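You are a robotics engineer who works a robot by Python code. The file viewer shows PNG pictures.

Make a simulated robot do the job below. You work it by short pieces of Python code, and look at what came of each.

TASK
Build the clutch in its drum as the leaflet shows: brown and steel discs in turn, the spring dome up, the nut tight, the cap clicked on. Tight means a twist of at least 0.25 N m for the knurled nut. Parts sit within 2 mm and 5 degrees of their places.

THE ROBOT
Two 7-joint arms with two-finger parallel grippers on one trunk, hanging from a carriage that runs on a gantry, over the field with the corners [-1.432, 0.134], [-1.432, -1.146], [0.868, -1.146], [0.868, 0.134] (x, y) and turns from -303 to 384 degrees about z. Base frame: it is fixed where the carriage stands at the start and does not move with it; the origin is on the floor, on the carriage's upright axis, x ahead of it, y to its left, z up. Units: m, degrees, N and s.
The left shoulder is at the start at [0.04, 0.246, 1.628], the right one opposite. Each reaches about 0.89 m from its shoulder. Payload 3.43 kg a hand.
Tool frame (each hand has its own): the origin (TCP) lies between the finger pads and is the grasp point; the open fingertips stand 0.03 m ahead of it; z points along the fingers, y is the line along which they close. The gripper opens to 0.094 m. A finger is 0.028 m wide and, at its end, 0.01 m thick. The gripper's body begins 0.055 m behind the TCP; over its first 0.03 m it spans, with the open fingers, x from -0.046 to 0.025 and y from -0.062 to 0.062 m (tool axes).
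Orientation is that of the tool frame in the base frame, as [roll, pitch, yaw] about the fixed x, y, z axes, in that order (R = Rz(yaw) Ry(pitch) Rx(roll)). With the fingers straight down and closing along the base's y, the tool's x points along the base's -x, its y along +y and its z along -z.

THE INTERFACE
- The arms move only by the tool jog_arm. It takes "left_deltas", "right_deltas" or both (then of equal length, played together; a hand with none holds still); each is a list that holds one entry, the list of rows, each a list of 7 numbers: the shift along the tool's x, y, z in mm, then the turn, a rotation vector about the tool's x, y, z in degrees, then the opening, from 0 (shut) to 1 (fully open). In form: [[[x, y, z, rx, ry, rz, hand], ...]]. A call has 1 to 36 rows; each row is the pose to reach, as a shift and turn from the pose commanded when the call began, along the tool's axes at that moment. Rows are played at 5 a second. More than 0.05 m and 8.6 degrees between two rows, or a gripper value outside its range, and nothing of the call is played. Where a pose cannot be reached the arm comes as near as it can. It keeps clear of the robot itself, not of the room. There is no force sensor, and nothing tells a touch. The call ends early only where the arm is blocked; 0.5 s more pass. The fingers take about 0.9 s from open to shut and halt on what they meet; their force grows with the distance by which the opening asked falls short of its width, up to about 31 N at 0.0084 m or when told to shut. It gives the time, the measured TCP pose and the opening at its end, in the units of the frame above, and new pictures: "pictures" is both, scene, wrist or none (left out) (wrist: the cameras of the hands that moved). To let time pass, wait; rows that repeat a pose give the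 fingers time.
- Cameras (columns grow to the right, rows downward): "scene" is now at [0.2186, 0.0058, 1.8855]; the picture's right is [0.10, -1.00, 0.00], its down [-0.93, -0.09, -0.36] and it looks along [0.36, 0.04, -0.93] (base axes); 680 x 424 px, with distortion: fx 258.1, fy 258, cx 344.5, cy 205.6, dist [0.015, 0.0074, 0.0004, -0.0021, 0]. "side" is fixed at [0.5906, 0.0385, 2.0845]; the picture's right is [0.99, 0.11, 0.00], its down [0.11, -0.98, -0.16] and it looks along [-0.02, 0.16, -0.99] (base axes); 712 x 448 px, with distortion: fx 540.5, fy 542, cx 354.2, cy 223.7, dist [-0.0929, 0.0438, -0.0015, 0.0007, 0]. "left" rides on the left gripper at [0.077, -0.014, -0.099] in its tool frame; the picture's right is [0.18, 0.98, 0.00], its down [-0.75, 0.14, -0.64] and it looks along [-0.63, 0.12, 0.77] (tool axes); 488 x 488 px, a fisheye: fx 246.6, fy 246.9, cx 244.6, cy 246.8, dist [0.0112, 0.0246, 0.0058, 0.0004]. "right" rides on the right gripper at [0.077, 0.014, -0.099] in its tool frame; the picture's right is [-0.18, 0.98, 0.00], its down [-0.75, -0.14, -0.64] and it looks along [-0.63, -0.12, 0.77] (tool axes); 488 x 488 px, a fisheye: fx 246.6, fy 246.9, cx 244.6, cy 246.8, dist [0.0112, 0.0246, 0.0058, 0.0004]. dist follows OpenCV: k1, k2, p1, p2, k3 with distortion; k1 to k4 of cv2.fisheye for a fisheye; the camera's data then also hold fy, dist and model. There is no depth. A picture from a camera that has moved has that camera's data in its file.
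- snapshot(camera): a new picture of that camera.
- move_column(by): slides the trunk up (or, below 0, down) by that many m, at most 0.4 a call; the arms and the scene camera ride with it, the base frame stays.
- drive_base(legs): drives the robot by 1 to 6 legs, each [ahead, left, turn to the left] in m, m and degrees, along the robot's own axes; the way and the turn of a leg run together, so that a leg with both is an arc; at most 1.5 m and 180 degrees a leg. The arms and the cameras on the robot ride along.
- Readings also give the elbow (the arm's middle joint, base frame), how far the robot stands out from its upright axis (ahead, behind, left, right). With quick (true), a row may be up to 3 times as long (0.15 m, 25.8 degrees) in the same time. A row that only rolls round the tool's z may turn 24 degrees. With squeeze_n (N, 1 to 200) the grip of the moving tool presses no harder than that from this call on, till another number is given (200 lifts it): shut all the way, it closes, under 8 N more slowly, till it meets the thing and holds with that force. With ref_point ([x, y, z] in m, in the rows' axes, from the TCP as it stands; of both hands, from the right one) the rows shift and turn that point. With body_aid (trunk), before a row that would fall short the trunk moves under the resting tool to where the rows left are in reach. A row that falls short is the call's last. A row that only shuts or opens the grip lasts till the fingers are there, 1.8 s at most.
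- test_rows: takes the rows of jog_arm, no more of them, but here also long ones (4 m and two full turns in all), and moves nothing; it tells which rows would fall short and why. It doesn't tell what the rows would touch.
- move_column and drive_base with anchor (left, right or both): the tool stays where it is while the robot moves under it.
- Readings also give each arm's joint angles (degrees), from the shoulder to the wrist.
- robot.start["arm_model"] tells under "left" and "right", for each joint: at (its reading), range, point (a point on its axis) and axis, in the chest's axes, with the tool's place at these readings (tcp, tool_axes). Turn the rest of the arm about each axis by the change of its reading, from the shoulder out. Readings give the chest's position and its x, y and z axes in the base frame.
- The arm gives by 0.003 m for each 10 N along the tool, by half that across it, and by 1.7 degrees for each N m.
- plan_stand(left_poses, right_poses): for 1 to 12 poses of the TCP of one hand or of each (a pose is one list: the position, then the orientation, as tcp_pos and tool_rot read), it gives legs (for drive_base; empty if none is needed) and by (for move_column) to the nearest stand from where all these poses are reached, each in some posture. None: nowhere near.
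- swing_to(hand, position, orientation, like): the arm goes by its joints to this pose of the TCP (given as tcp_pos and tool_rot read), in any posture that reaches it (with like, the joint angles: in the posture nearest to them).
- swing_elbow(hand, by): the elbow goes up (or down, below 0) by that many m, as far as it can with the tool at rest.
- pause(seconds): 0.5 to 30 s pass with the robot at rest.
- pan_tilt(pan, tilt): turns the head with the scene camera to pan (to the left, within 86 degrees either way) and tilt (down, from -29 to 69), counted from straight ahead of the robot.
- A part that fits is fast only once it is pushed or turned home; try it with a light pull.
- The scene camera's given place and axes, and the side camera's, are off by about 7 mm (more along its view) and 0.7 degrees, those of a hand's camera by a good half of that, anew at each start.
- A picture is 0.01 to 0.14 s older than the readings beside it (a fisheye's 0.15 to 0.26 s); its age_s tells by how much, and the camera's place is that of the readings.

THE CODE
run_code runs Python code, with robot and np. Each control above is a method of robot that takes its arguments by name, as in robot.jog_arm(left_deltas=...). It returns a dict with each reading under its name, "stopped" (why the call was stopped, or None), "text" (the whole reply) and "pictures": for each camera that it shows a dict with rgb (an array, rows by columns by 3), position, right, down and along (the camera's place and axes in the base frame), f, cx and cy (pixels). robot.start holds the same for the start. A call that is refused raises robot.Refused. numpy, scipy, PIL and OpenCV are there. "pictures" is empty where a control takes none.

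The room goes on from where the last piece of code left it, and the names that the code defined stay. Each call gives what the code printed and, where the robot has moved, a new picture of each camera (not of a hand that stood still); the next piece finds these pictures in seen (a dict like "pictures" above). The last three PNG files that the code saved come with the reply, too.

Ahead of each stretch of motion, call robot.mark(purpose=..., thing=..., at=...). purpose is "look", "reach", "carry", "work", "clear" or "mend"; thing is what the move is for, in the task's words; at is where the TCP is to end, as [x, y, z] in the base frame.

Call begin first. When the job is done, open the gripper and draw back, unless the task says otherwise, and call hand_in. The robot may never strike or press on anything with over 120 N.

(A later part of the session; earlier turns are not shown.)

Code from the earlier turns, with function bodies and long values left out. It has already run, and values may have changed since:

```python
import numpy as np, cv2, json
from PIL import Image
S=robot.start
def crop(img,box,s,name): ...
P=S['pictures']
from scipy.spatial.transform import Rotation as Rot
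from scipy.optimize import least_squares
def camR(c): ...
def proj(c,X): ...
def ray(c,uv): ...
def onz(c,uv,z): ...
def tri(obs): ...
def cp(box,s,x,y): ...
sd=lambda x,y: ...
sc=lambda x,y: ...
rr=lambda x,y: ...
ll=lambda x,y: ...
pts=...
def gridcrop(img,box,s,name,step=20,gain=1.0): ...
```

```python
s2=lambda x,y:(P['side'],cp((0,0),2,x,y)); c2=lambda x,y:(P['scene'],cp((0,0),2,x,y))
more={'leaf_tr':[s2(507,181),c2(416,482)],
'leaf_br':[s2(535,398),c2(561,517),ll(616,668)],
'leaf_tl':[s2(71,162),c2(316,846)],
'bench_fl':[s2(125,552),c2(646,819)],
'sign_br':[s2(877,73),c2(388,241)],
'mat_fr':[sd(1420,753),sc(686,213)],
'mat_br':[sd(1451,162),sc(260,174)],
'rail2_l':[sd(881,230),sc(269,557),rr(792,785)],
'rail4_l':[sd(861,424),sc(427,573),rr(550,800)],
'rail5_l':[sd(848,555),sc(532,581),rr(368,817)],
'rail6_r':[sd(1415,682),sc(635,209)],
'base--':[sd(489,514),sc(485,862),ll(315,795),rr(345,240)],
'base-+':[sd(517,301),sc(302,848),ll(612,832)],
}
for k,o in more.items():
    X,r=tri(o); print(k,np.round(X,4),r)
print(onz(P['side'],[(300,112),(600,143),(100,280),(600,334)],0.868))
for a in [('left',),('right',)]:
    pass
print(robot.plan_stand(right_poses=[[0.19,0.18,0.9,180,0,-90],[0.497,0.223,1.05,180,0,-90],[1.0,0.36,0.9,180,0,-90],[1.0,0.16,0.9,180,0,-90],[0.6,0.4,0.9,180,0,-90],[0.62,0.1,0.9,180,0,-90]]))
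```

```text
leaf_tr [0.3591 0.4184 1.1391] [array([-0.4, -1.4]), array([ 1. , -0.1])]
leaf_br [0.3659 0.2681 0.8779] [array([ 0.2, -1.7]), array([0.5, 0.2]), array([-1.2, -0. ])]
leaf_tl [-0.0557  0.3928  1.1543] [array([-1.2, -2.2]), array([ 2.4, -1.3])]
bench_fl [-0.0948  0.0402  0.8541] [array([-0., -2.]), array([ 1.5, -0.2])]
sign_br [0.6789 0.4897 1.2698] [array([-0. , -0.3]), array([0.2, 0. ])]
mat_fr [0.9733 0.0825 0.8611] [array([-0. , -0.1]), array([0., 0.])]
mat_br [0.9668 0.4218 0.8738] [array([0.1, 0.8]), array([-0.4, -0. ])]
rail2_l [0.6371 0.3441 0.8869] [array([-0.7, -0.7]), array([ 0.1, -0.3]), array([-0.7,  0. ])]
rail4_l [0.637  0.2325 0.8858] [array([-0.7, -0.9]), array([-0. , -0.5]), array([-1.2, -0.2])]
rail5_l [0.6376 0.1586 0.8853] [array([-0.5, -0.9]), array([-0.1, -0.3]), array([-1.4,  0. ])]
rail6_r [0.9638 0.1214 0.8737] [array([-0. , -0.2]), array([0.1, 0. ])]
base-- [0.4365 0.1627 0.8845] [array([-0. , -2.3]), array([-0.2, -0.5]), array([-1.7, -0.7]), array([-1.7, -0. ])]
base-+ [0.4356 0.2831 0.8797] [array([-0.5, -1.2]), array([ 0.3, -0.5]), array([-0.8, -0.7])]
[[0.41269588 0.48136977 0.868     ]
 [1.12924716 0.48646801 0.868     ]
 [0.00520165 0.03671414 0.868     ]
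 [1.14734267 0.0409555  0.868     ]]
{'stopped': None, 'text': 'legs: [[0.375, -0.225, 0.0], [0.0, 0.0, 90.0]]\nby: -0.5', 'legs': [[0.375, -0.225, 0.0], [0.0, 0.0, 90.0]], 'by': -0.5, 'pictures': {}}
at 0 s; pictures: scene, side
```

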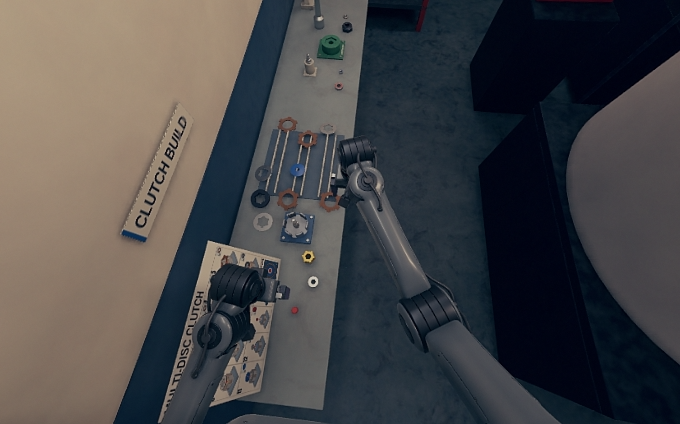

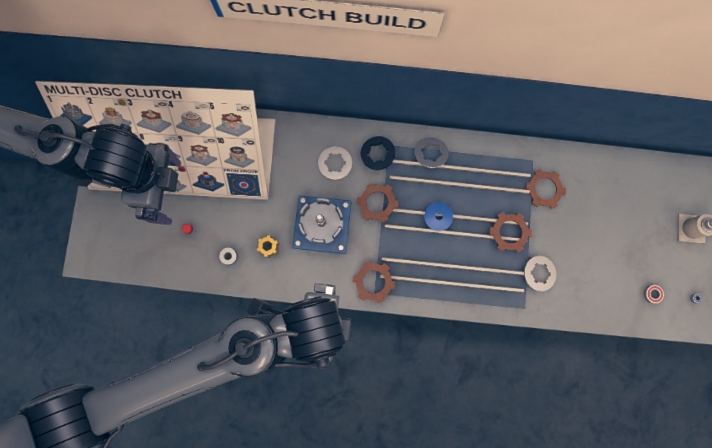

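```python
AM=S['arm_model']
def fk(hand,q):
    m=AM[hand]; T=np.eye(4); el=None
    for i in range(7):
        ax=np.array(m['axis'][i]);ax=ax/np.linalg.norm(ax); p=np.array(m['point'][i])
        if i==3: el=T[:3,:3]@p+T[:3,3]
        R=Rot.from_rotvec(ax*np.radians(q[i]-m['at'][i])).as_matrix()
        A=np.eye(4);A[:3,:3]=R;A[:3,3]=p-R@p; T=T@A
    return T[:3,:3]@np.array(m['tcp'])+T[:3,3], T[:3,:3]@np.array(m['tool_axes']).T, el
def RE(e): return Rot.from_euler('xyz',e,degrees=True).as_matrix()
def ik(hand,stand,pos,R,q0=None):
    Rb=RE([0,0,stand[3]]); p=Rb.T@(np.array(pos)-stand[:3]); Rt=Rb.T@R
    rg=np.array(AM[hand]['range']); mid=rg.mean(1); half=(rg[:,1]-rg[:,0])/2
    q0=np.array(AM[hand]['at'] if q0 is None else q0)
    def f(q):
        a,b,_=fk(hand,q)
        return np.r_[(a-p)*1000,Rot.from_matrix(Rt.T@b).as_rotvec()*200,0.5*((q-mid)/half)**3]
    r=least_squares(f,np.clip(q0,rg[:,0]+1,rg[:,1]-1),bounds=(rg[:,0],rg[:,1]))
    el=Rb@fk(hand,r.x)[2]+stand[:3]
    return r.x,np.linalg.norm(r.fun[:6]),el
tg={'right':[(0.508,0.37,0.9),(0.604,0.398,0.9),(0.726,0.415,0.9),(1.004,0.36,0.9),(1.0,0.164,0.9),(0.626,0.107,0.9),(0.626,0.107,1.04),(0.497,0.223,0.95),(0.497,0.223,1.05)],
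'left':[(0.19,0.18,0.9),(0.294,0.129,0.9),(0.383,0.16,0.9),(0.497,0.223,0.93),(0.497,0.223,1.06),(0.25,0.1,1.06)]}
for st in [np.array([0.5,-0.2,1.40,90]),np.array([0.5,-0.16,1.43,90])]:
    print(st)
    for h in tg:
        for p in tg[h]:
            q,e,el=ik(h,st,p,RE([180,0,-90])); print(h,p,np.round(q),round(e,2),np.round(el,2))
```

```text
[ 0.5 -0.2  1.4 90. ]
right (0.508, 0.37, 0.9) [ 44.  -9. -24.  38. -51. -77.  74.] 0.0 [0.68 0.09 1.18]
right (0.604, 0.398, 0.9) [ 43.  -2. -16.  40. -52. -78.  65.] 0.0 [0.73 0.09 1.17]
right (0.726, 0.415, 0.9) [ 42.   6.  -6.  41. -51. -79.  51.] 0.0 [0.78 0.09 1.17]
right (1.004, 0.36, 0.9) [ 40.  11.  22.  43.  42. -81. -66.] 0.0 [0.83 0.07 1.16]
right (1.0, 0.164, 0.9) [   1.    6.   29.   95.   27. -100.  -57.] 0.0 [ 0.8  -0.13  1.07]
right (0.626, 0.107, 0.9) [-11.  13. -34. 115.  27. -99.   9.] 0.0 [ 0.81 -0.2   1.07]
right (0.626, 0.107, 1.04) [ -13.    6.  -24.  135.    0. -115.   24.] 21.0 [ 0.77 -0.21  1.06]
right (0.497, 0.223, 0.95) [  13.   -3.  -41.   92.   24. -106.   18.] 0.0 [ 0.71 -0.06  1.08]
right (0.497, 0.223, 1.05) [  12.   -8.  -32.  105.   -0. -115.   33.] 18.26 [ 0.68 -0.06  1.08]
left (0.19, 0.18, 0.9) [  -7.    6.   -1.  106.   32. -101.  -30.] 0.0 [ 0.22 -0.17  1.06]
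left (0.294, 0.129, 0.9) [ -14.   11.  -19.  115.   32. -100.  -10.] 0.0 [ 0.2  -0.21  1.07]
left (0.383, 0.16, 0.9) [  -4.    8.  -31.  107.   26. -100.    6.] 0.0 [ 0.22 -0.16  1.06]
left (0.497, 0.223, 0.93) [  12.   -3.  -40.   91.   24. -103.   16.] 0.0 [ 0.29 -0.07  1.08]
left (0.497, 0.223, 1.06) [  12.   -7.  -32.  107.   -0. -115.   32.] 23.96 [ 0.31 -0.07  1.08]
left (0.25, 0.1, 1.06) [ -21.   -0.    1.  142.   -0. -115.   -1.] 27.4 [ 0.26 -0.25  1.07]
[ 0.5  -0.16  1.43 90.  ]
right (0.508, 0.37, 0.9) [ 36.  -7. -26.  47. -52. -77.  77.] 0.0 [0.69 0.1  1.18]
right (0.604, 0.398, 0.9) [ 34.  -1. -16.  50. -52. -79.  66.] 0.0 [0.73 0.09 1.17]
right (0.726, 0.415, 0.9) [ 33.   6.  -4.  52. -51. -81.  51.] 0.0 [0.78 0.09 1.16]
right (1.004, 0.36, 0.9) [ 31.  10.  25.  52.  39. -82. -65.] 0.0 [0.82 0.07 1.16]
right (1.0, 0.164, 0.9) [ -2.   2.  32.  95.  34. -95. -66.] 0.0 [ 0.78 -0.11  1.09]
right (0.626, 0.107, 0.9) [-17.  15. -37. 115.  32. -93.   7.] 0.0 [ 0.82 -0.19  1.1 ]
right (0.626, 0.107, 1.04) [ -18.    9.  -27.  135.    0. -115.   28.] 2.63 [ 0.79 -0.19  1.1 ]
right (0.497, 0.223, 0.95) [   8.   -1.  -44.   96.   23. -102.   21.] 0.0 [ 0.72 -0.05  1.1 ]
right (0.497, 0.223, 1.05) [   7.   -5.  -36.  108.   -0. -115.   36.] 8.03 [ 0.7  -0.05  1.1 ]
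left (0.19, 0.18, 0.9) [-13.   3.   0. 107.  38. -95. -37.] 0.0 [ 0.23 -0.17  1.09]
left (0.294, 0.129, 0.9) [-20.  10. -20. 115.  37. -93. -14.] 0.0 [ 0.21 -0.21  1.11]
left (0.383, 0.16, 0.9) [-10.   9. -33. 108.  28. -95.   6.] 0.0 [ 0.22 -0.15  1.09]
left (0.497, 0.223, 0.93) [  6.  -1. -42.  93.  23. -99.  20.] 0.0 [ 0.28 -0.06  1.1 ]
left (0.497, 0.223, 1.06) [   7.   -5.  -35.  110.    0. -115.   35.] 13.64 [ 0.3  -0.06  1.1 ]
left (0.25, 0.1, 1.06) [ -27.   -0.    1.  143.    0. -115.   -1.] 6.58 [ 0.26 -0.24  1.11]
at 0 s; pictures: none, as the robot has not moved
```

```python
def ik(hand,stand,pos,R,q0=None):
    Rb=RE([0,0,stand[3]]); p=Rb.T@(np.array(pos)-stand[:3]); Rt=Rb.T@R
    rg=np.array(AM[hand]['range']); mid=rg.mean(1); half=(rg[:,1]-rg[:,0])/2
    q0=np.array([10,15,-15,90,0,-95,0.] if q0 is None else q0)
    def f(q,w):
        a,b,_=fk(hand,q)
        return np.r_[(a-p)*1000,Rot.from_matrix(Rt.T@b).as_rotvec()*200,w*((q-mid)/half)**3]
    for w in (20,2):
        r=least_squares(f,np.clip(q0,rg[:,0]+1,rg[:,1]-1),bounds=(rg[:,0],rg[:,1]),args=(w,),max_nfev=40); q0=r.x
    el=Rb@fk(hand,r.x)[2]+stand[:3]
    return r.x,np.linalg.norm(r.fun[:6]),el
for st in [np.array([0.5,-0.15,1.48,90]),np.array([0.5,-0.11,1.51,90])]:
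    print(st)
    for h in tg:
        for p in tg[h]:
            q,e,el=ik(h,st,p,RE([180,0,-90])); print(h,p,np.round(q),round(e,2),np.round(el,2))
```

```text
[ 0.5  -0.15  1.48 90.  ]
right (0.508, 0.37, 0.9) [ 37.  -6. -35.  39. -44. -67.  74.] 0.01 [0.69 0.11 1.23]
right (0.604, 0.398, 0.9) [ 37.   1. -27.  41. -48. -67.  67.] 0.01 [0.74 0.11 1.22]
right (0.726, 0.415, 0.9) [ 35.   9. -16.  42. -47. -68.  53.] 0.01 [0.79 0.11 1.22]
right (1.004, 0.36, 0.9) [ 28.  24.  14.  40. -41. -69.  15.] 0.0 [0.89 0.06 1.22]
right (1.0, 0.164, 0.9) [  0.  -2.  39.  88.  31. -87. -69.] 0.01 [ 0.75 -0.08  1.14]
right (0.626, 0.107, 0.9) [-19.  12. -22. 107. -35. -84.  59.] 0.01 [ 0.8  -0.19  1.15]
right (0.626, 0.107, 1.04) [ -13.   22.  -40.  130.   26. -107.   20.] 0.03 [ 0.85 -0.16  1.16]
right (0.497, 0.223, 0.95) [  4.  -2. -41.  90.  17. -94.  24.] 0.02 [ 0.72 -0.06  1.14]
right (0.497, 0.223, 1.05) [   9.    1.  -45.  104.   20. -111.   26.] 0.03 [ 0.73 -0.03  1.15]
left (0.19, 0.18, 0.9) [-13.  -1.  19.  99. -43. -86.  24.] 0.02 [ 0.25 -0.16  1.14]
left (0.294, 0.129, 0.9) [-22.   6.  -3. 107. -40. -83.  45.] 0.02 [ 0.22 -0.2   1.15]
left (0.383, 0.16, 0.9) [-12.   7. -20. 100. -31. -86.  51.] 0.01 [ 0.23 -0.15  1.14]
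left (0.497, 0.223, 0.93) [  3.  -2. -37.  88.   4. -91.  33.] 0.01 [ 0.28 -0.07  1.14]
left (0.497, 0.223, 1.06) [   9.    1.  -44.  105.   20. -112.   26.] 0.03 [ 0.27 -0.03  1.15]
left (0.25, 0.1, 1.06) [ -26.   22.  -17.  137.   37. -109.  -10.] 0.03 [ 0.14 -0.22  1.18]
[ 0.5  -0.11  1.51 90.  ]
right (0.508, 0.37, 0.9) [ 32.  -4. -40.  44. -45. -65.  79.] 0.01 [0.7  0.13 1.24]
right (0.604, 0.398, 0.9) [ 31.   4. -31.  48. -48. -65.  71.] 0.01 [0.75 0.13 1.23]
right (0.726, 0.415, 0.9) [ 28.  11. -18.  49. -48. -66.  56.] 0.01 [0.8  0.11 1.23]
right (1.004, 0.36, 0.9) [ 21.  24.  15.  45. -43. -66.  17.] 0.0 [0.89 0.07 1.23]
right (1.0, 0.164, 0.9) [ -8.   5.  46.  84. -51. -78.   4.] 0.01 [ 0.8  -0.1   1.18]
right (0.626, 0.107, 0.9) [-15.  23. -34. 104. -41. -75.  79.] 0.01 [ 0.86 -0.13  1.19]
right (0.626, 0.107, 1.04) [ -16.   27.  -48.  130.   33. -100.   21.] 0.02 [ 0.88 -0.13  1.2 ]
right (0.497, 0.223, 0.95) [ -1.   1. -41.  91.   3. -90.  38.] 0.01 [ 0.73 -0.05  1.17]
right (0.497, 0.223, 1.05) [   4.    4.  -48.  106.   19. -106.   29.] 0.02 [ 0.75 -0.03  1.17]
left (0.19, 0.18, 0.9) [-18.   8.  13.  97. -52. -76.  41.] 0.02 [ 0.2  -0.15  1.18]
left (0.294, 0.129, 0.9) [-21.  21. -16. 104. -49. -72.  70.] 0.01 [ 0.14 -0.15  1.2 ]
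left (0.383, 0.16, 0.9) [-11.  15. -28.  98. -41. -78.  70.] 0.01 [ 0.18 -0.11  1.18]
left (0.497, 0.223, 0.93) [  1.   1. -36.  87. -29. -86.  65.] 0.01 [ 0.26 -0.04  1.17]
left (0.497, 0.223, 1.06) [   4.    4.  -48.  108.   19. -108.   29.] 0.03 [ 0.25 -0.03  1.17]
left (0.25, 0.1, 1.06) [ -34.   24.  -20.  137.   45. -100.  -15.] 0.03 [ 0.13 -0.22  1.23]
at 0 s; pictures: none, as the robot has not moved
```

```python
from scipy.spatial.transform import Slerp
from scipy.ndimage import gaussian_filter1d, gaussian_filter, map_coordinates
CMD={h:dict(p=np.array(S[h+'_tcp_pos'],float),R=RE(S[h+'_tool_rot']),g=1.0) for h in ('left','right')}
LOG=[]; VIEWS=[]
def record(r,tag):
    LOG.append(dict(tag=tag,r={k:v for k,v in r.items() if k!='pictures'},cmd={h:{k:np.copy(v) for k,v in CMD[h].items()} for h in CMD}))
    for k,c in r['pictures'].items():
        c=dict(c); c['name']=k; c['tag']=tag; c['log']=len(LOG)-1; c['id']=len(VIEWS); VIEWS.append(c)
record(S,'start')
def show(r,hands=('left','right')):
    print('t',r['clock'],'stopped',r['stopped'])
    for h in hands:
        p=np.array(r[h+'_tcp_pos']); R=RE(r[h+'_tool_rot'])
        print(h,p,r[h+'_tool_rot'],'open',r[h+'_opening'],'meas-cmd mm',np.round((p-CMD[h]['p'])*1000,1),'deg',np.round(Rot.from_matrix(R@CMD[h]['R'].T).as_rotvec(degrees=True),2),'q',r[h+'_joint angles'])
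    print('chest',r['chest position'])
def plan(hand,wps,v=0.04,w=7.0,n=None,blend=0.02,ease=True):
    """wps: list of (pos,R,grip); None keeps. returns list of poses (p,R,g)"""
    c=CMD[hand]; Pp=[c['p']];Rs=[c['R']];G=[c['g']]
    for p,R,g in wps:
        Pp.append(Pp[-1] if p is None else np.array(p,float)); Rs.append(Rs[-1] if R is None else R); G.append(G[-1] if g is None else g)
    Pp=np.array(Pp); cost=[0]
    for i in range(1,len(Pp)):
        a=np.degrees(Rot.from_matrix(Rs[i-1].T@Rs[i]).magnitude())
        cost.append(cost[-1]+max(np.linalg.norm(Pp[i]-Pp[i-1])/v,a/w,1e-3))
    cost=np.array(cost); L=cost[-1]
    N=2000; s=np.linspace(0,L,N)
    X=np.stack([np.interp(s,cost,Pp[:,k]) for k in range(3)],1)
    if blend>0 and len(Pp)>2:
        sg=min(blend/v/L*N*0.5,N/8); pad=int(4*sg)+2
        Xe=np.r_[2*X[0]-X[pad:0:-1],X,2*X[-1]-X[-2:-pad-2:-1]]
        X=gaussian_filter1d(Xe,sg,axis=0)[pad:-pad]
    sl=Slerp(cost,Rot.from_matrix(np.array(Rs)))
    if n is None: n=int(np.ceil(L+ (2 if L>1 else 1.0)))
    t=np.arange(1,n+1)/n
    ra=min(0.5,max(1e-3,(n-L)/n)); ra=min(ra,2.5/n) if n>5 else ra
    tt=np.linspace(0,1,2001); vel=np.minimum(1,np.minimum(tt,1-tt)/ra); u=np.cumsum(vel); u=(u-u[0])/(u[-1]-u[0])
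    ss=np.clip(np.interp(t,tt,u)*L,0,L); ss[-1]=L
    out=[(np.array([np.interp(x,s,X[:,k]) for k in range(3)]),sl(x).as_matrix(),float(np.interp(x,cost,G))) for x in ss]
    out[-1]=(Pp[-1],Rs[-1],float(G[-1]))
    return out
def torows(hand,poses):
    c=CMD[hand]
    return [[*map(float,c['R'].T@(p-c['p'])*1000),*map(float,Rot.from_matrix(c['R'].T@R).as_rotvec(degrees=True)),float(np.clip(g,0,1))] for p,R,g in poses]
def play(tag,pictures='wrist',test=False,quiet=False,**kw):
    hands={h:kw.pop(h) for h in ('left','right') if h in kw}
    n=max(len(v) for v in hands.values())
    args={}
    for h,v in hands.items():
        v=list(v)+[v[-1]]*(n-len(v)); hands[h]=v; args[h+'_deltas']=[torows(h,v)]
    if test:
        r=robot.test_rows(**args); print(r['text']); return r
    r=robot.jog_arm(**args,pictures=pictures,**kw)
    for h,v in hands.items(): CMD[h]=dict(p=v[-1][0].copy(),R=v[-1][1].copy(),g=v[-1][2])
    record(r,tag)
    if not quiet or r['stopped']: show(r,tuple(hands))
    if r['stopped']: print(r['text'])
    return r
def resync(r,hands=('left','right')):
    for h in hands: CMD[h]['p']=np.array(r[h+'_tcp_pos'],float); CMD[h]['R']=RE(r[h+'_tool_rot'])
def snap(cam,tag):
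    r=robot.snapshot(camera=cam)
    c=dict(r['pictures'][cam]); c['name']=cam; c['tag']=tag; c['log']=len(LOG)-1; c['id']=len(VIEWS); VIEWS.append(c); return c
robot.mark(purpose='reach',thing='brown disc (draw the right hand in before driving up to the bench)',at=[0.39,-0.19,1.203])
r=play('tuck',right=plan('right',[((0.39,-0.19,1.203),None,1.0)]))
print(r['text'])
```

```text
t 1.6 stopped None
right [ 0.4452 -0.112   1.2021] [179.8, 0.1, -179.9] open 0.0938 meas-cmd mm [55.2 78.  -0.9] deg [ 0.1 -0.1  0. ] q [7.0, -3.5, -16.5, 102.5, -3.8, -110.2, 20.4]
chest [0.0008, 0.0002, 1.6278]
clock: 1.6
left_tcp_pos: [0.2398, 0.212, 1.1847]
left_tool_rot: [180.0, 0.0, -179.9]
left_opening: 0.094
left_joint angles: [-31.9, 7.4, -9.9, 135.4, 4.3, -102.9, 8.1]
left_elbow: [-0.1156, 0.2841, 1.324]
right_tcp_pos: [0.4452, -0.112, 1.2021]
right_tool_rot: [179.8, 0.1, -179.9]
right_opening: 0.0938
right_joint angles: [7.0, -3.5, -16.5, 102.5, -3.8, -110.2, 20.4]
right_elbow: [0.1109, -0.2168, 1.2942]
right hand out of reach, approached as far as the arm can: row 6 (row 6: the arm would meet the robot's body; short by 0.028 m and 0.0 degrees)
right joints allow a turn about the tool's z of: [180.0, 0.0]
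trunk travel left (down, up): [-0.781, 0.0]
robot x, y, heading: [-0.0005, 0.0016, -0.1]
stands out: [0.495, 0.182, 0.344, 0.307]
chest position: [0.0008, 0.0002, 1.6278]
chest axes: [[1.0, 0.0001, 0.0001], [-0.0001, 1.0, 0.0], [-0.0001, 0.0, 1.0]]
head pan, tilt: [5.6, 68.8]
at 2 s; pictures: scene, right, side
```

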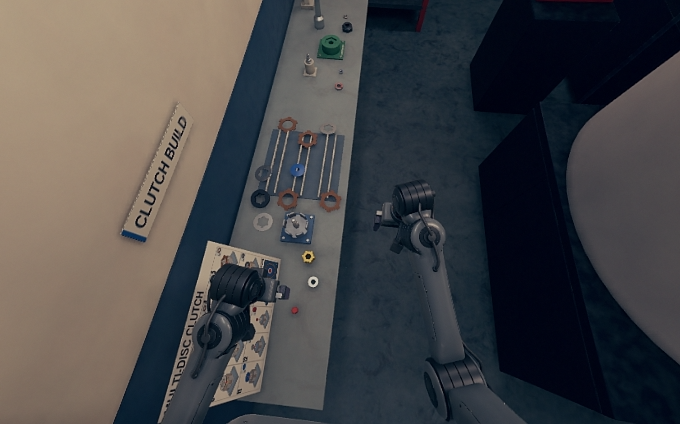

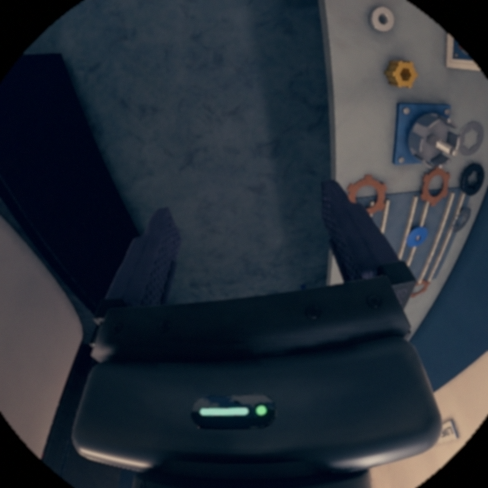

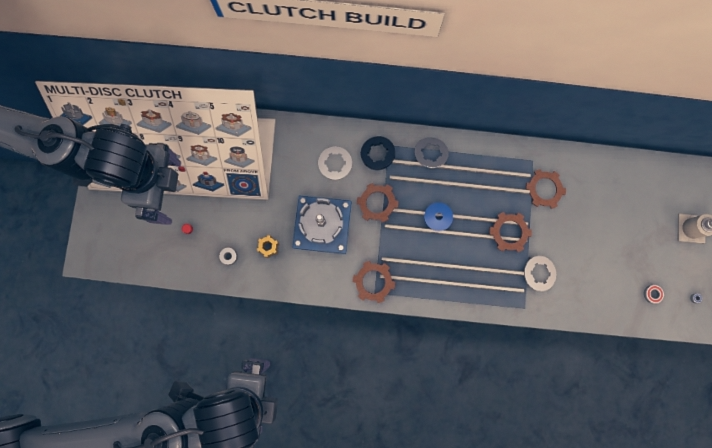

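```python
resync(r,('right',)); LOG[-1]['cmd']['right']={k:np.copy(v) for k,v in CMD['right'].items()}
robot.mark(purpose='reach',thing='hub (drive to the stand in front of the bench)',at=[0.288,0.13,1.077])
r=robot.drive_base(legs=[[0.306,-0.479,90]])
print(r['text']); resync(r); record(r,'drive')
```

```text
clock: 5.9
left_tcp_pos: [0.2834, 0.1376, 1.1845]
left_tool_rot: [-180.0, 0.0, -89.2]
left_opening: 0.094
left_joint angles: [-31.9, 7.4, -9.9, 135.4, 4.2, -102.9, 8.2]
left_elbow: [0.2159, -0.2127, 1.3254]
right_tcp_pos: [0.6058, 0.3468, 1.2012]
right_tool_rot: [180.0, 0.0, -89.2]
right_opening: 0.0938
right_joint angles: [7.1, -3.5, -16.6, 102.4, -3.8, -110.3, 20.4]
right_elbow: [0.7126, 0.0155, 1.2938]
trunk travel left (down, up): [-0.781, 0.0]
robot x, y, heading: [0.5016, -0.1005, 90.9]
stands out: [0.495, 0.182, 0.344, 0.307]
chest position: [0.4996, -0.0997, 1.6281]
chest axes: [[-0.014, 0.9999, -0.0001], [-0.9999, -0.014, 0.0002], [0.0002, 0.0001, 1.0]]
head pan, tilt: [5.6, 68.8]
cut short: leg 1
at 6 s; pictures: scene, right, left, side
```

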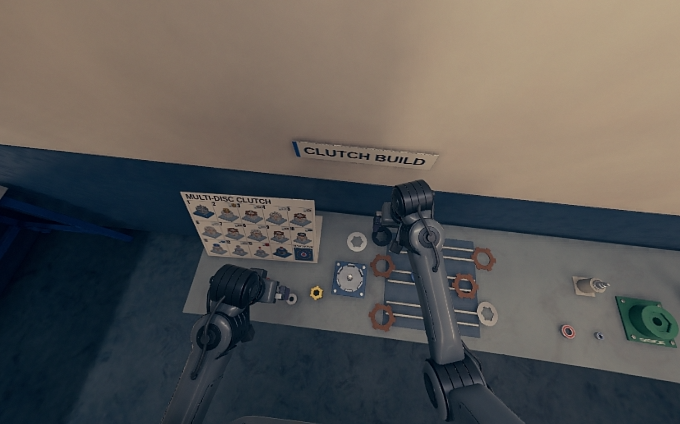

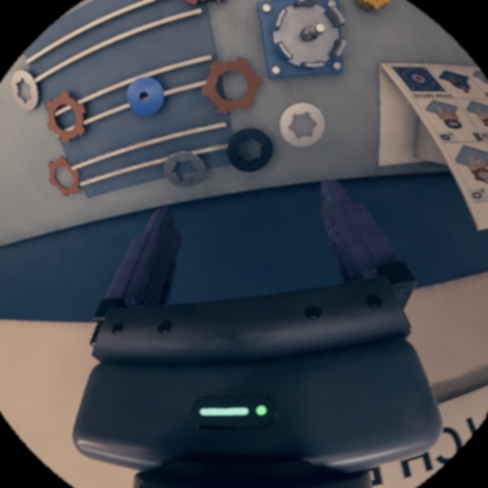

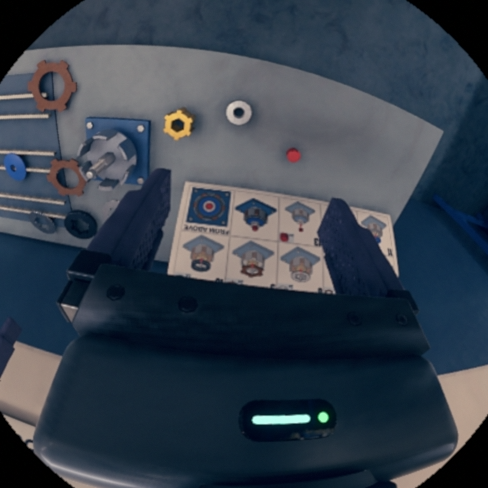

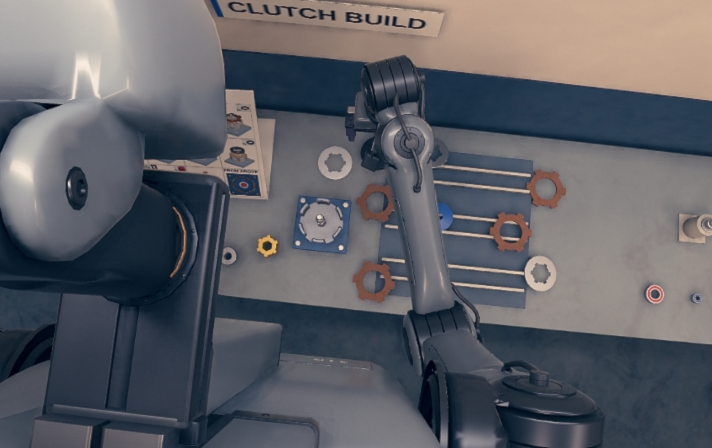

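```python
vL1=snap('left','stand_hi'); vR1=snap('right','stand_hi'); vS1=snap('side','stand_hi')
robot.mark(purpose='reach',thing='hub (lower the trunk)',at=[0.283,0.138,1.075])
r=robot.move_column(by=-0.11)
print(r['text'])
for h in CMD: CMD[h]['p']=CMD[h]['p']-[0,0,0.11]
show(r); record(r,'column')
vL2=snap('left','stand_lo'); vR2=snap('right','stand_lo'); vC2=snap('scene','stand_lo')
for v in VIEWS:
    if v['name'] in ('left','right'):
        h=v['name']; L=LOG[v['log']]['r']; R=RE(L[h+'_tool_rot'])
        print(v['id'],h,v['tag'],np.round(R.T@(v['position']-L[h+'_tcp_pos'])*1000,1),np.round(camR(v)@R,4).tolist())
crop(vL2['rgb'],(0,0,330,280),4,'a.png'); crop(vR2['rgb'],(0,0,400,260),4,'b.png')
```

```text
clock: 7.8
left_tcp_pos: [0.2838, 0.1382, 1.0761]
left_tool_rot: [-180.0, 0.0, -89.2]
left_opening: 0.094
left_joint angles: [-31.8, 7.4, -9.9, 135.4, 4.2, -102.9, 8.2]
left_elbow: [0.2168, -0.2126, 1.2146]
right_tcp_pos: [0.6063, 0.3472, 1.0924]
right_tool_rot: [180.0, 0.0, -89.2]
right_opening: 0.0938
right_joint angles: [7.2, -3.6, -16.5, 102.4, -3.9, -110.3, 20.5]
right_elbow: [0.7127, 0.0156, 1.1834]
trunk travel left (down, up): [-0.671, 0.11]
robot x, y, heading: [0.5018, -0.1004, 90.9]
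stands out: [0.495, 0.182, 0.344, 0.307]
chest position: [0.5006, -0.099, 1.5174]
chest axes: [[-0.0142, 0.9999, 0.0], [-0.9999, -0.0142, 0.0], [0.0, 0.0, 1.0]]
head pan, tilt: [5.6, 68.8]
t 7.8 stopped None
left [0.2838 0.1382 1.0761] [-180.0, 0.0, -89.2] open 0.094 meas-cmd mm [0.4 0.6 1.6] deg [0. 0. 0.] q [-31.8, 7.4, -9.9, 135.4, 4.2, -102.9, 8.2]
right [0.6063 0.3472 1.0924] [180.0, 0.0, -89.2] open 0.0938 meas-cmd mm [0.5 0.4 1.2] deg [0. 0. 0.] q [7.2, -3.6, -16.5, 102.4, -3.9, -110.3, 20.5]
chest [0.5006, -0.099, 1.5174]
1 right start [ 79.1  15.6 -98.4] [[-0.185, 0.9827, 0.0019], [-0.7533, -0.1406, -0.6425], [-0.6312, -0.1203, 0.7663]]
2 left start [ 75.5 -13.7 -99.5] [[0.1833, 0.9831, -0.0002], [-0.7537, 0.1404, -0.642], [-0.6311, 0.1178, 0.7667]]
4 right tuck [ 77.6  15.4 -99.8] [[-0.1855, 0.9827, 0.0004], [-0.7528, -0.1418, -0.6428], [-0.6315, -0.1195, 0.7661]]
6 left stand_hi [  76.5  -15.  -100.1] [[0.1844, 0.9828, -0.0011], [-0.7545, 0.1409, -0.641], [-0.6298, 0.119, 0.7676]]
7 right stand_hi [  76.9   15.2 -101.2] [[-0.1829, 0.9831, -0.0003], [-0.7535, -0.1404, -0.6423], [-0.6315, -0.1173, 0.7664]]
9 left stand_lo [ 77.9 -14.3 -98.1] [[0.1843, 0.9829, 0.0005], [-0.7535, 0.1416, -0.6421], [-0.6311, 0.118, 0.7667]]
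10 right stand_lo [ 75.4  15.  -99.6] [[-0.1832, 0.9831, -0.0002], [-0.7545, -0.1407, -0.641], [-0.6302, -0.1172, 0.7675]]
at 8 s; pictures: scene, right, left, side, a.png, b.png
```

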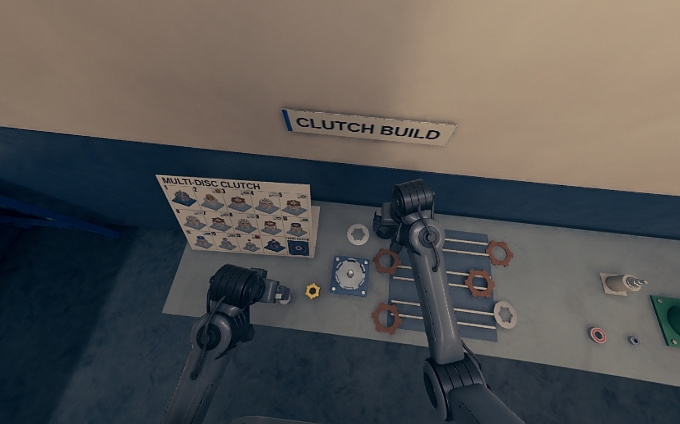

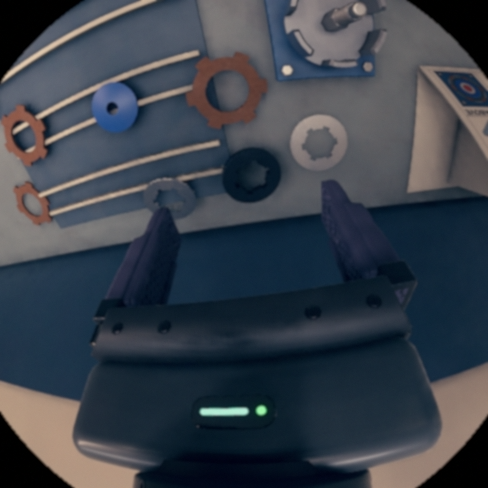

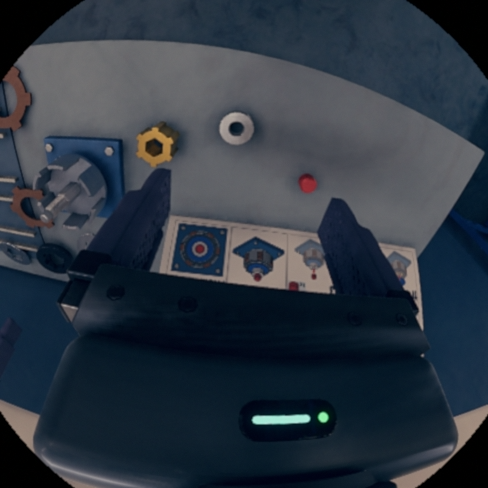

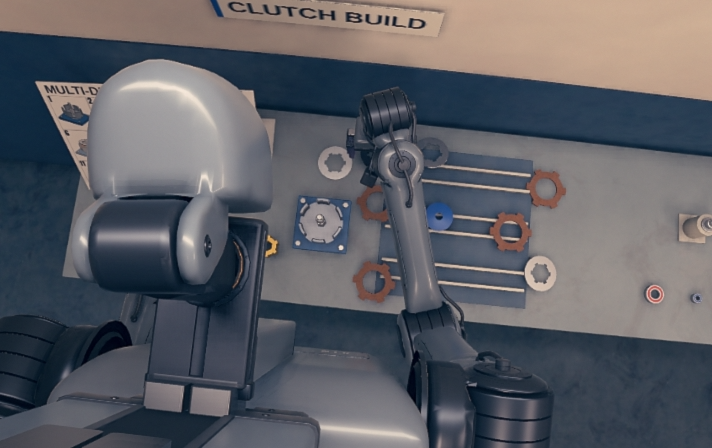

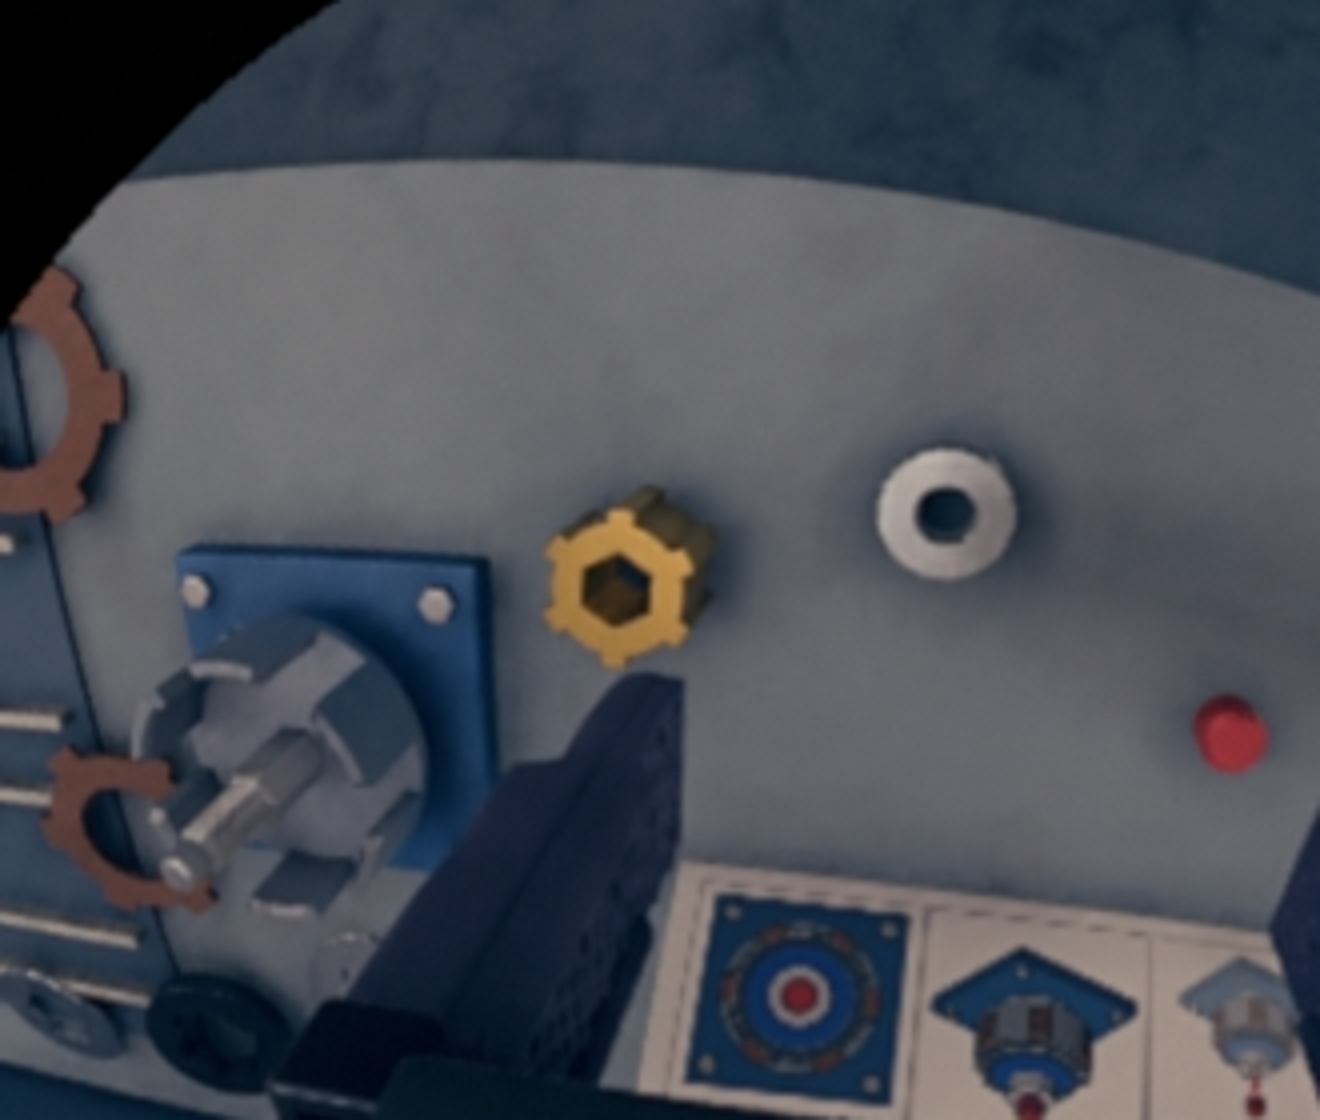

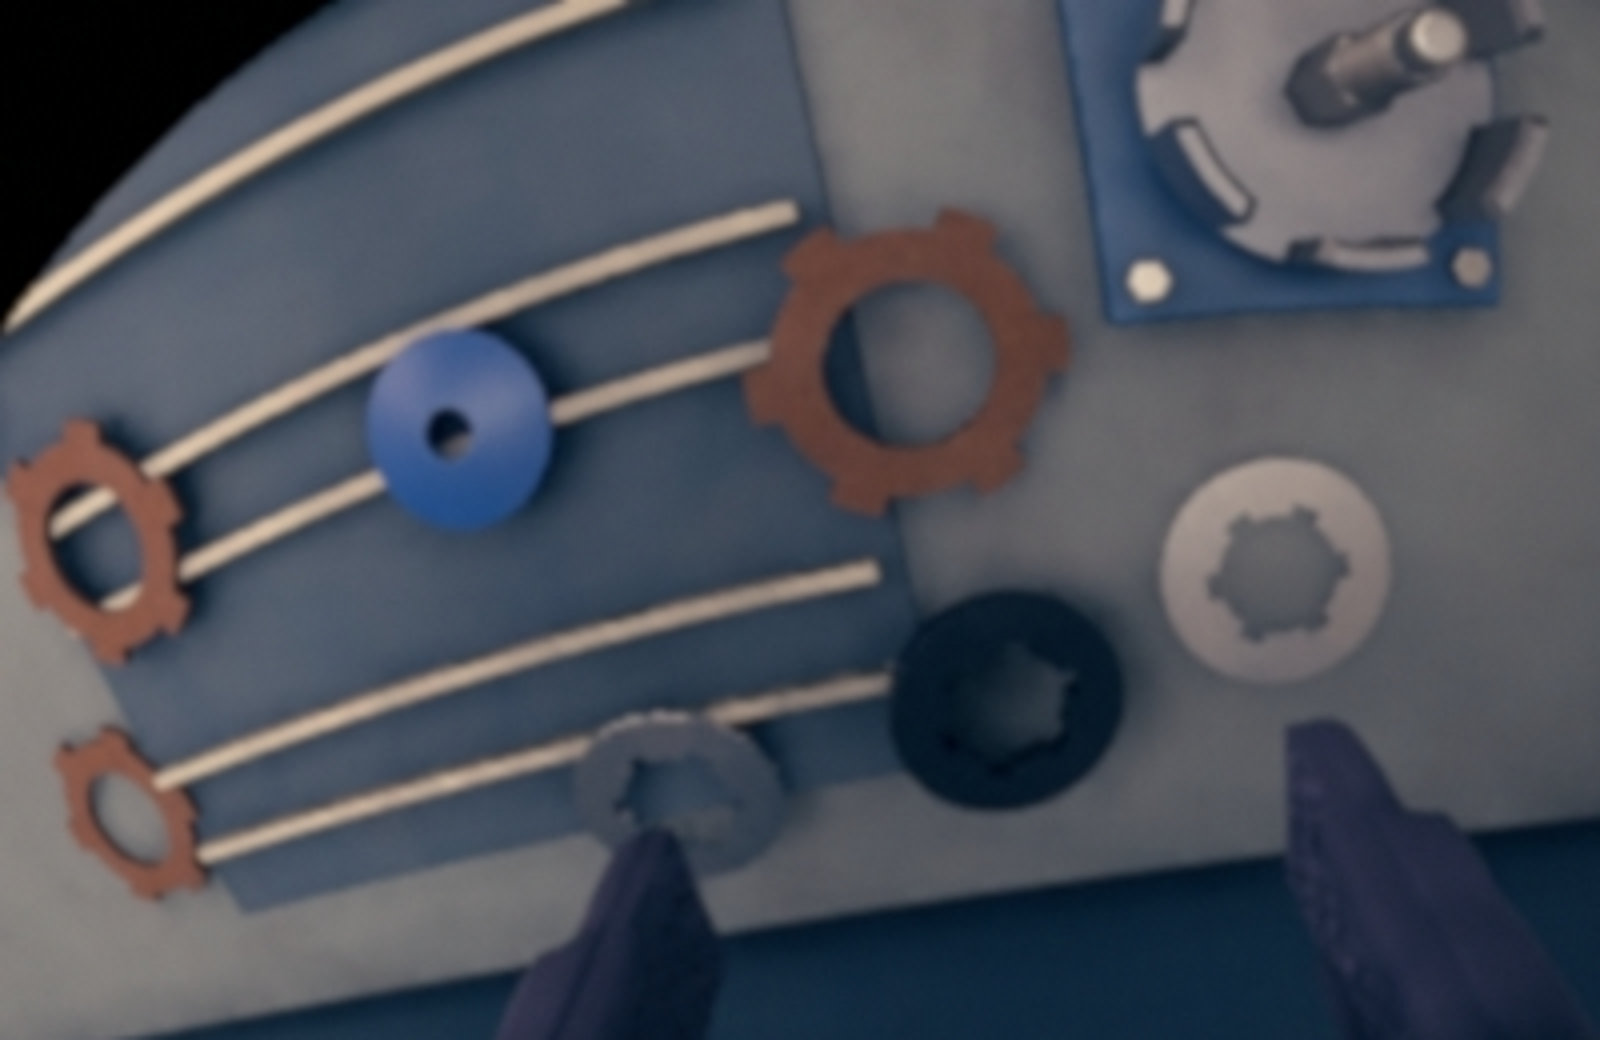

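```python
def gam(img,g=0.6): return (255*(img/255.)**g).astype(np.uint8)
def tile(items,name,s=8,g=0.7,cols=None):
    ims=[]
    for img,box in items:
        x0,y0,x1,y1=[int(round(t)) for t in box]
        pad=cv2.copyMakeBorder(img,200,200,200,200,cv2.BORDER_CONSTANT)
        im=cv2.resize(gam(pad[y0+200:y1+200,x0+200:x1+200],g),None,fx=s,fy=s,interpolation=cv2.INTER_CUBIC)
        for x in range((x0//10+1)*10,x1,10):
            X=int((x-x0+.5)*s); cv2.line(im,(X,0),(X,6),(0,255,0),1); cv2.putText(im,str(x),(X-10,17),0,0.35,(0,255,0),1)
        for y in range((y0//10+1)*10,y1,10):
            Y=int((y-y0+.5)*s); cv2.line(im,(0,Y),(6,Y),(0,255,0),1); cv2.putText(im,str(y),(8,Y+4),0,0.35,(0,255,0),1)
        ims.append(im)
    savetiles(ims,name,cols)
def savetiles(ims,name,cols=None):
    cols=cols or len(ims); H=max(i.shape[0] for i in ims); W=max(i.shape[1] for i in ims)
    rows=(len(ims)+cols-1)//cols; out=np.zeros((rows*H,cols*W,3),np.uint8)
    for k,i in enumerate(ims): out[k//cols*H:k//cols*H+i.shape[0],k%cols*W:k%cols*W+i.shape[1]]=i
    Image.fromarray(out).save(name)
tile([(VIEWS[2]['rgb'],(90,160,190,280)),(VIEWS[2]['rgb'],(305,185,405,305))],'a.png',g=0.5)
tile([(VIEWS[7]['rgb'],(100,195,200,315)),(VIEWS[10]['rgb'],(305,170,405,290))],'b.png',g=0.5)
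tile([(VIEWS[6]['rgb'],(70,100,210,200)),(VIEWS[7]['rgb'],(250,0,390,100)),(VIEWS[9]['rgb'],(20,125,160,235)),(VIEWS[4]['rgb'],(350,55,490,175))],'c.png',s=6,cols=2)
```

```text
at 8 s; pictures: a.png, b.png, c.png
```

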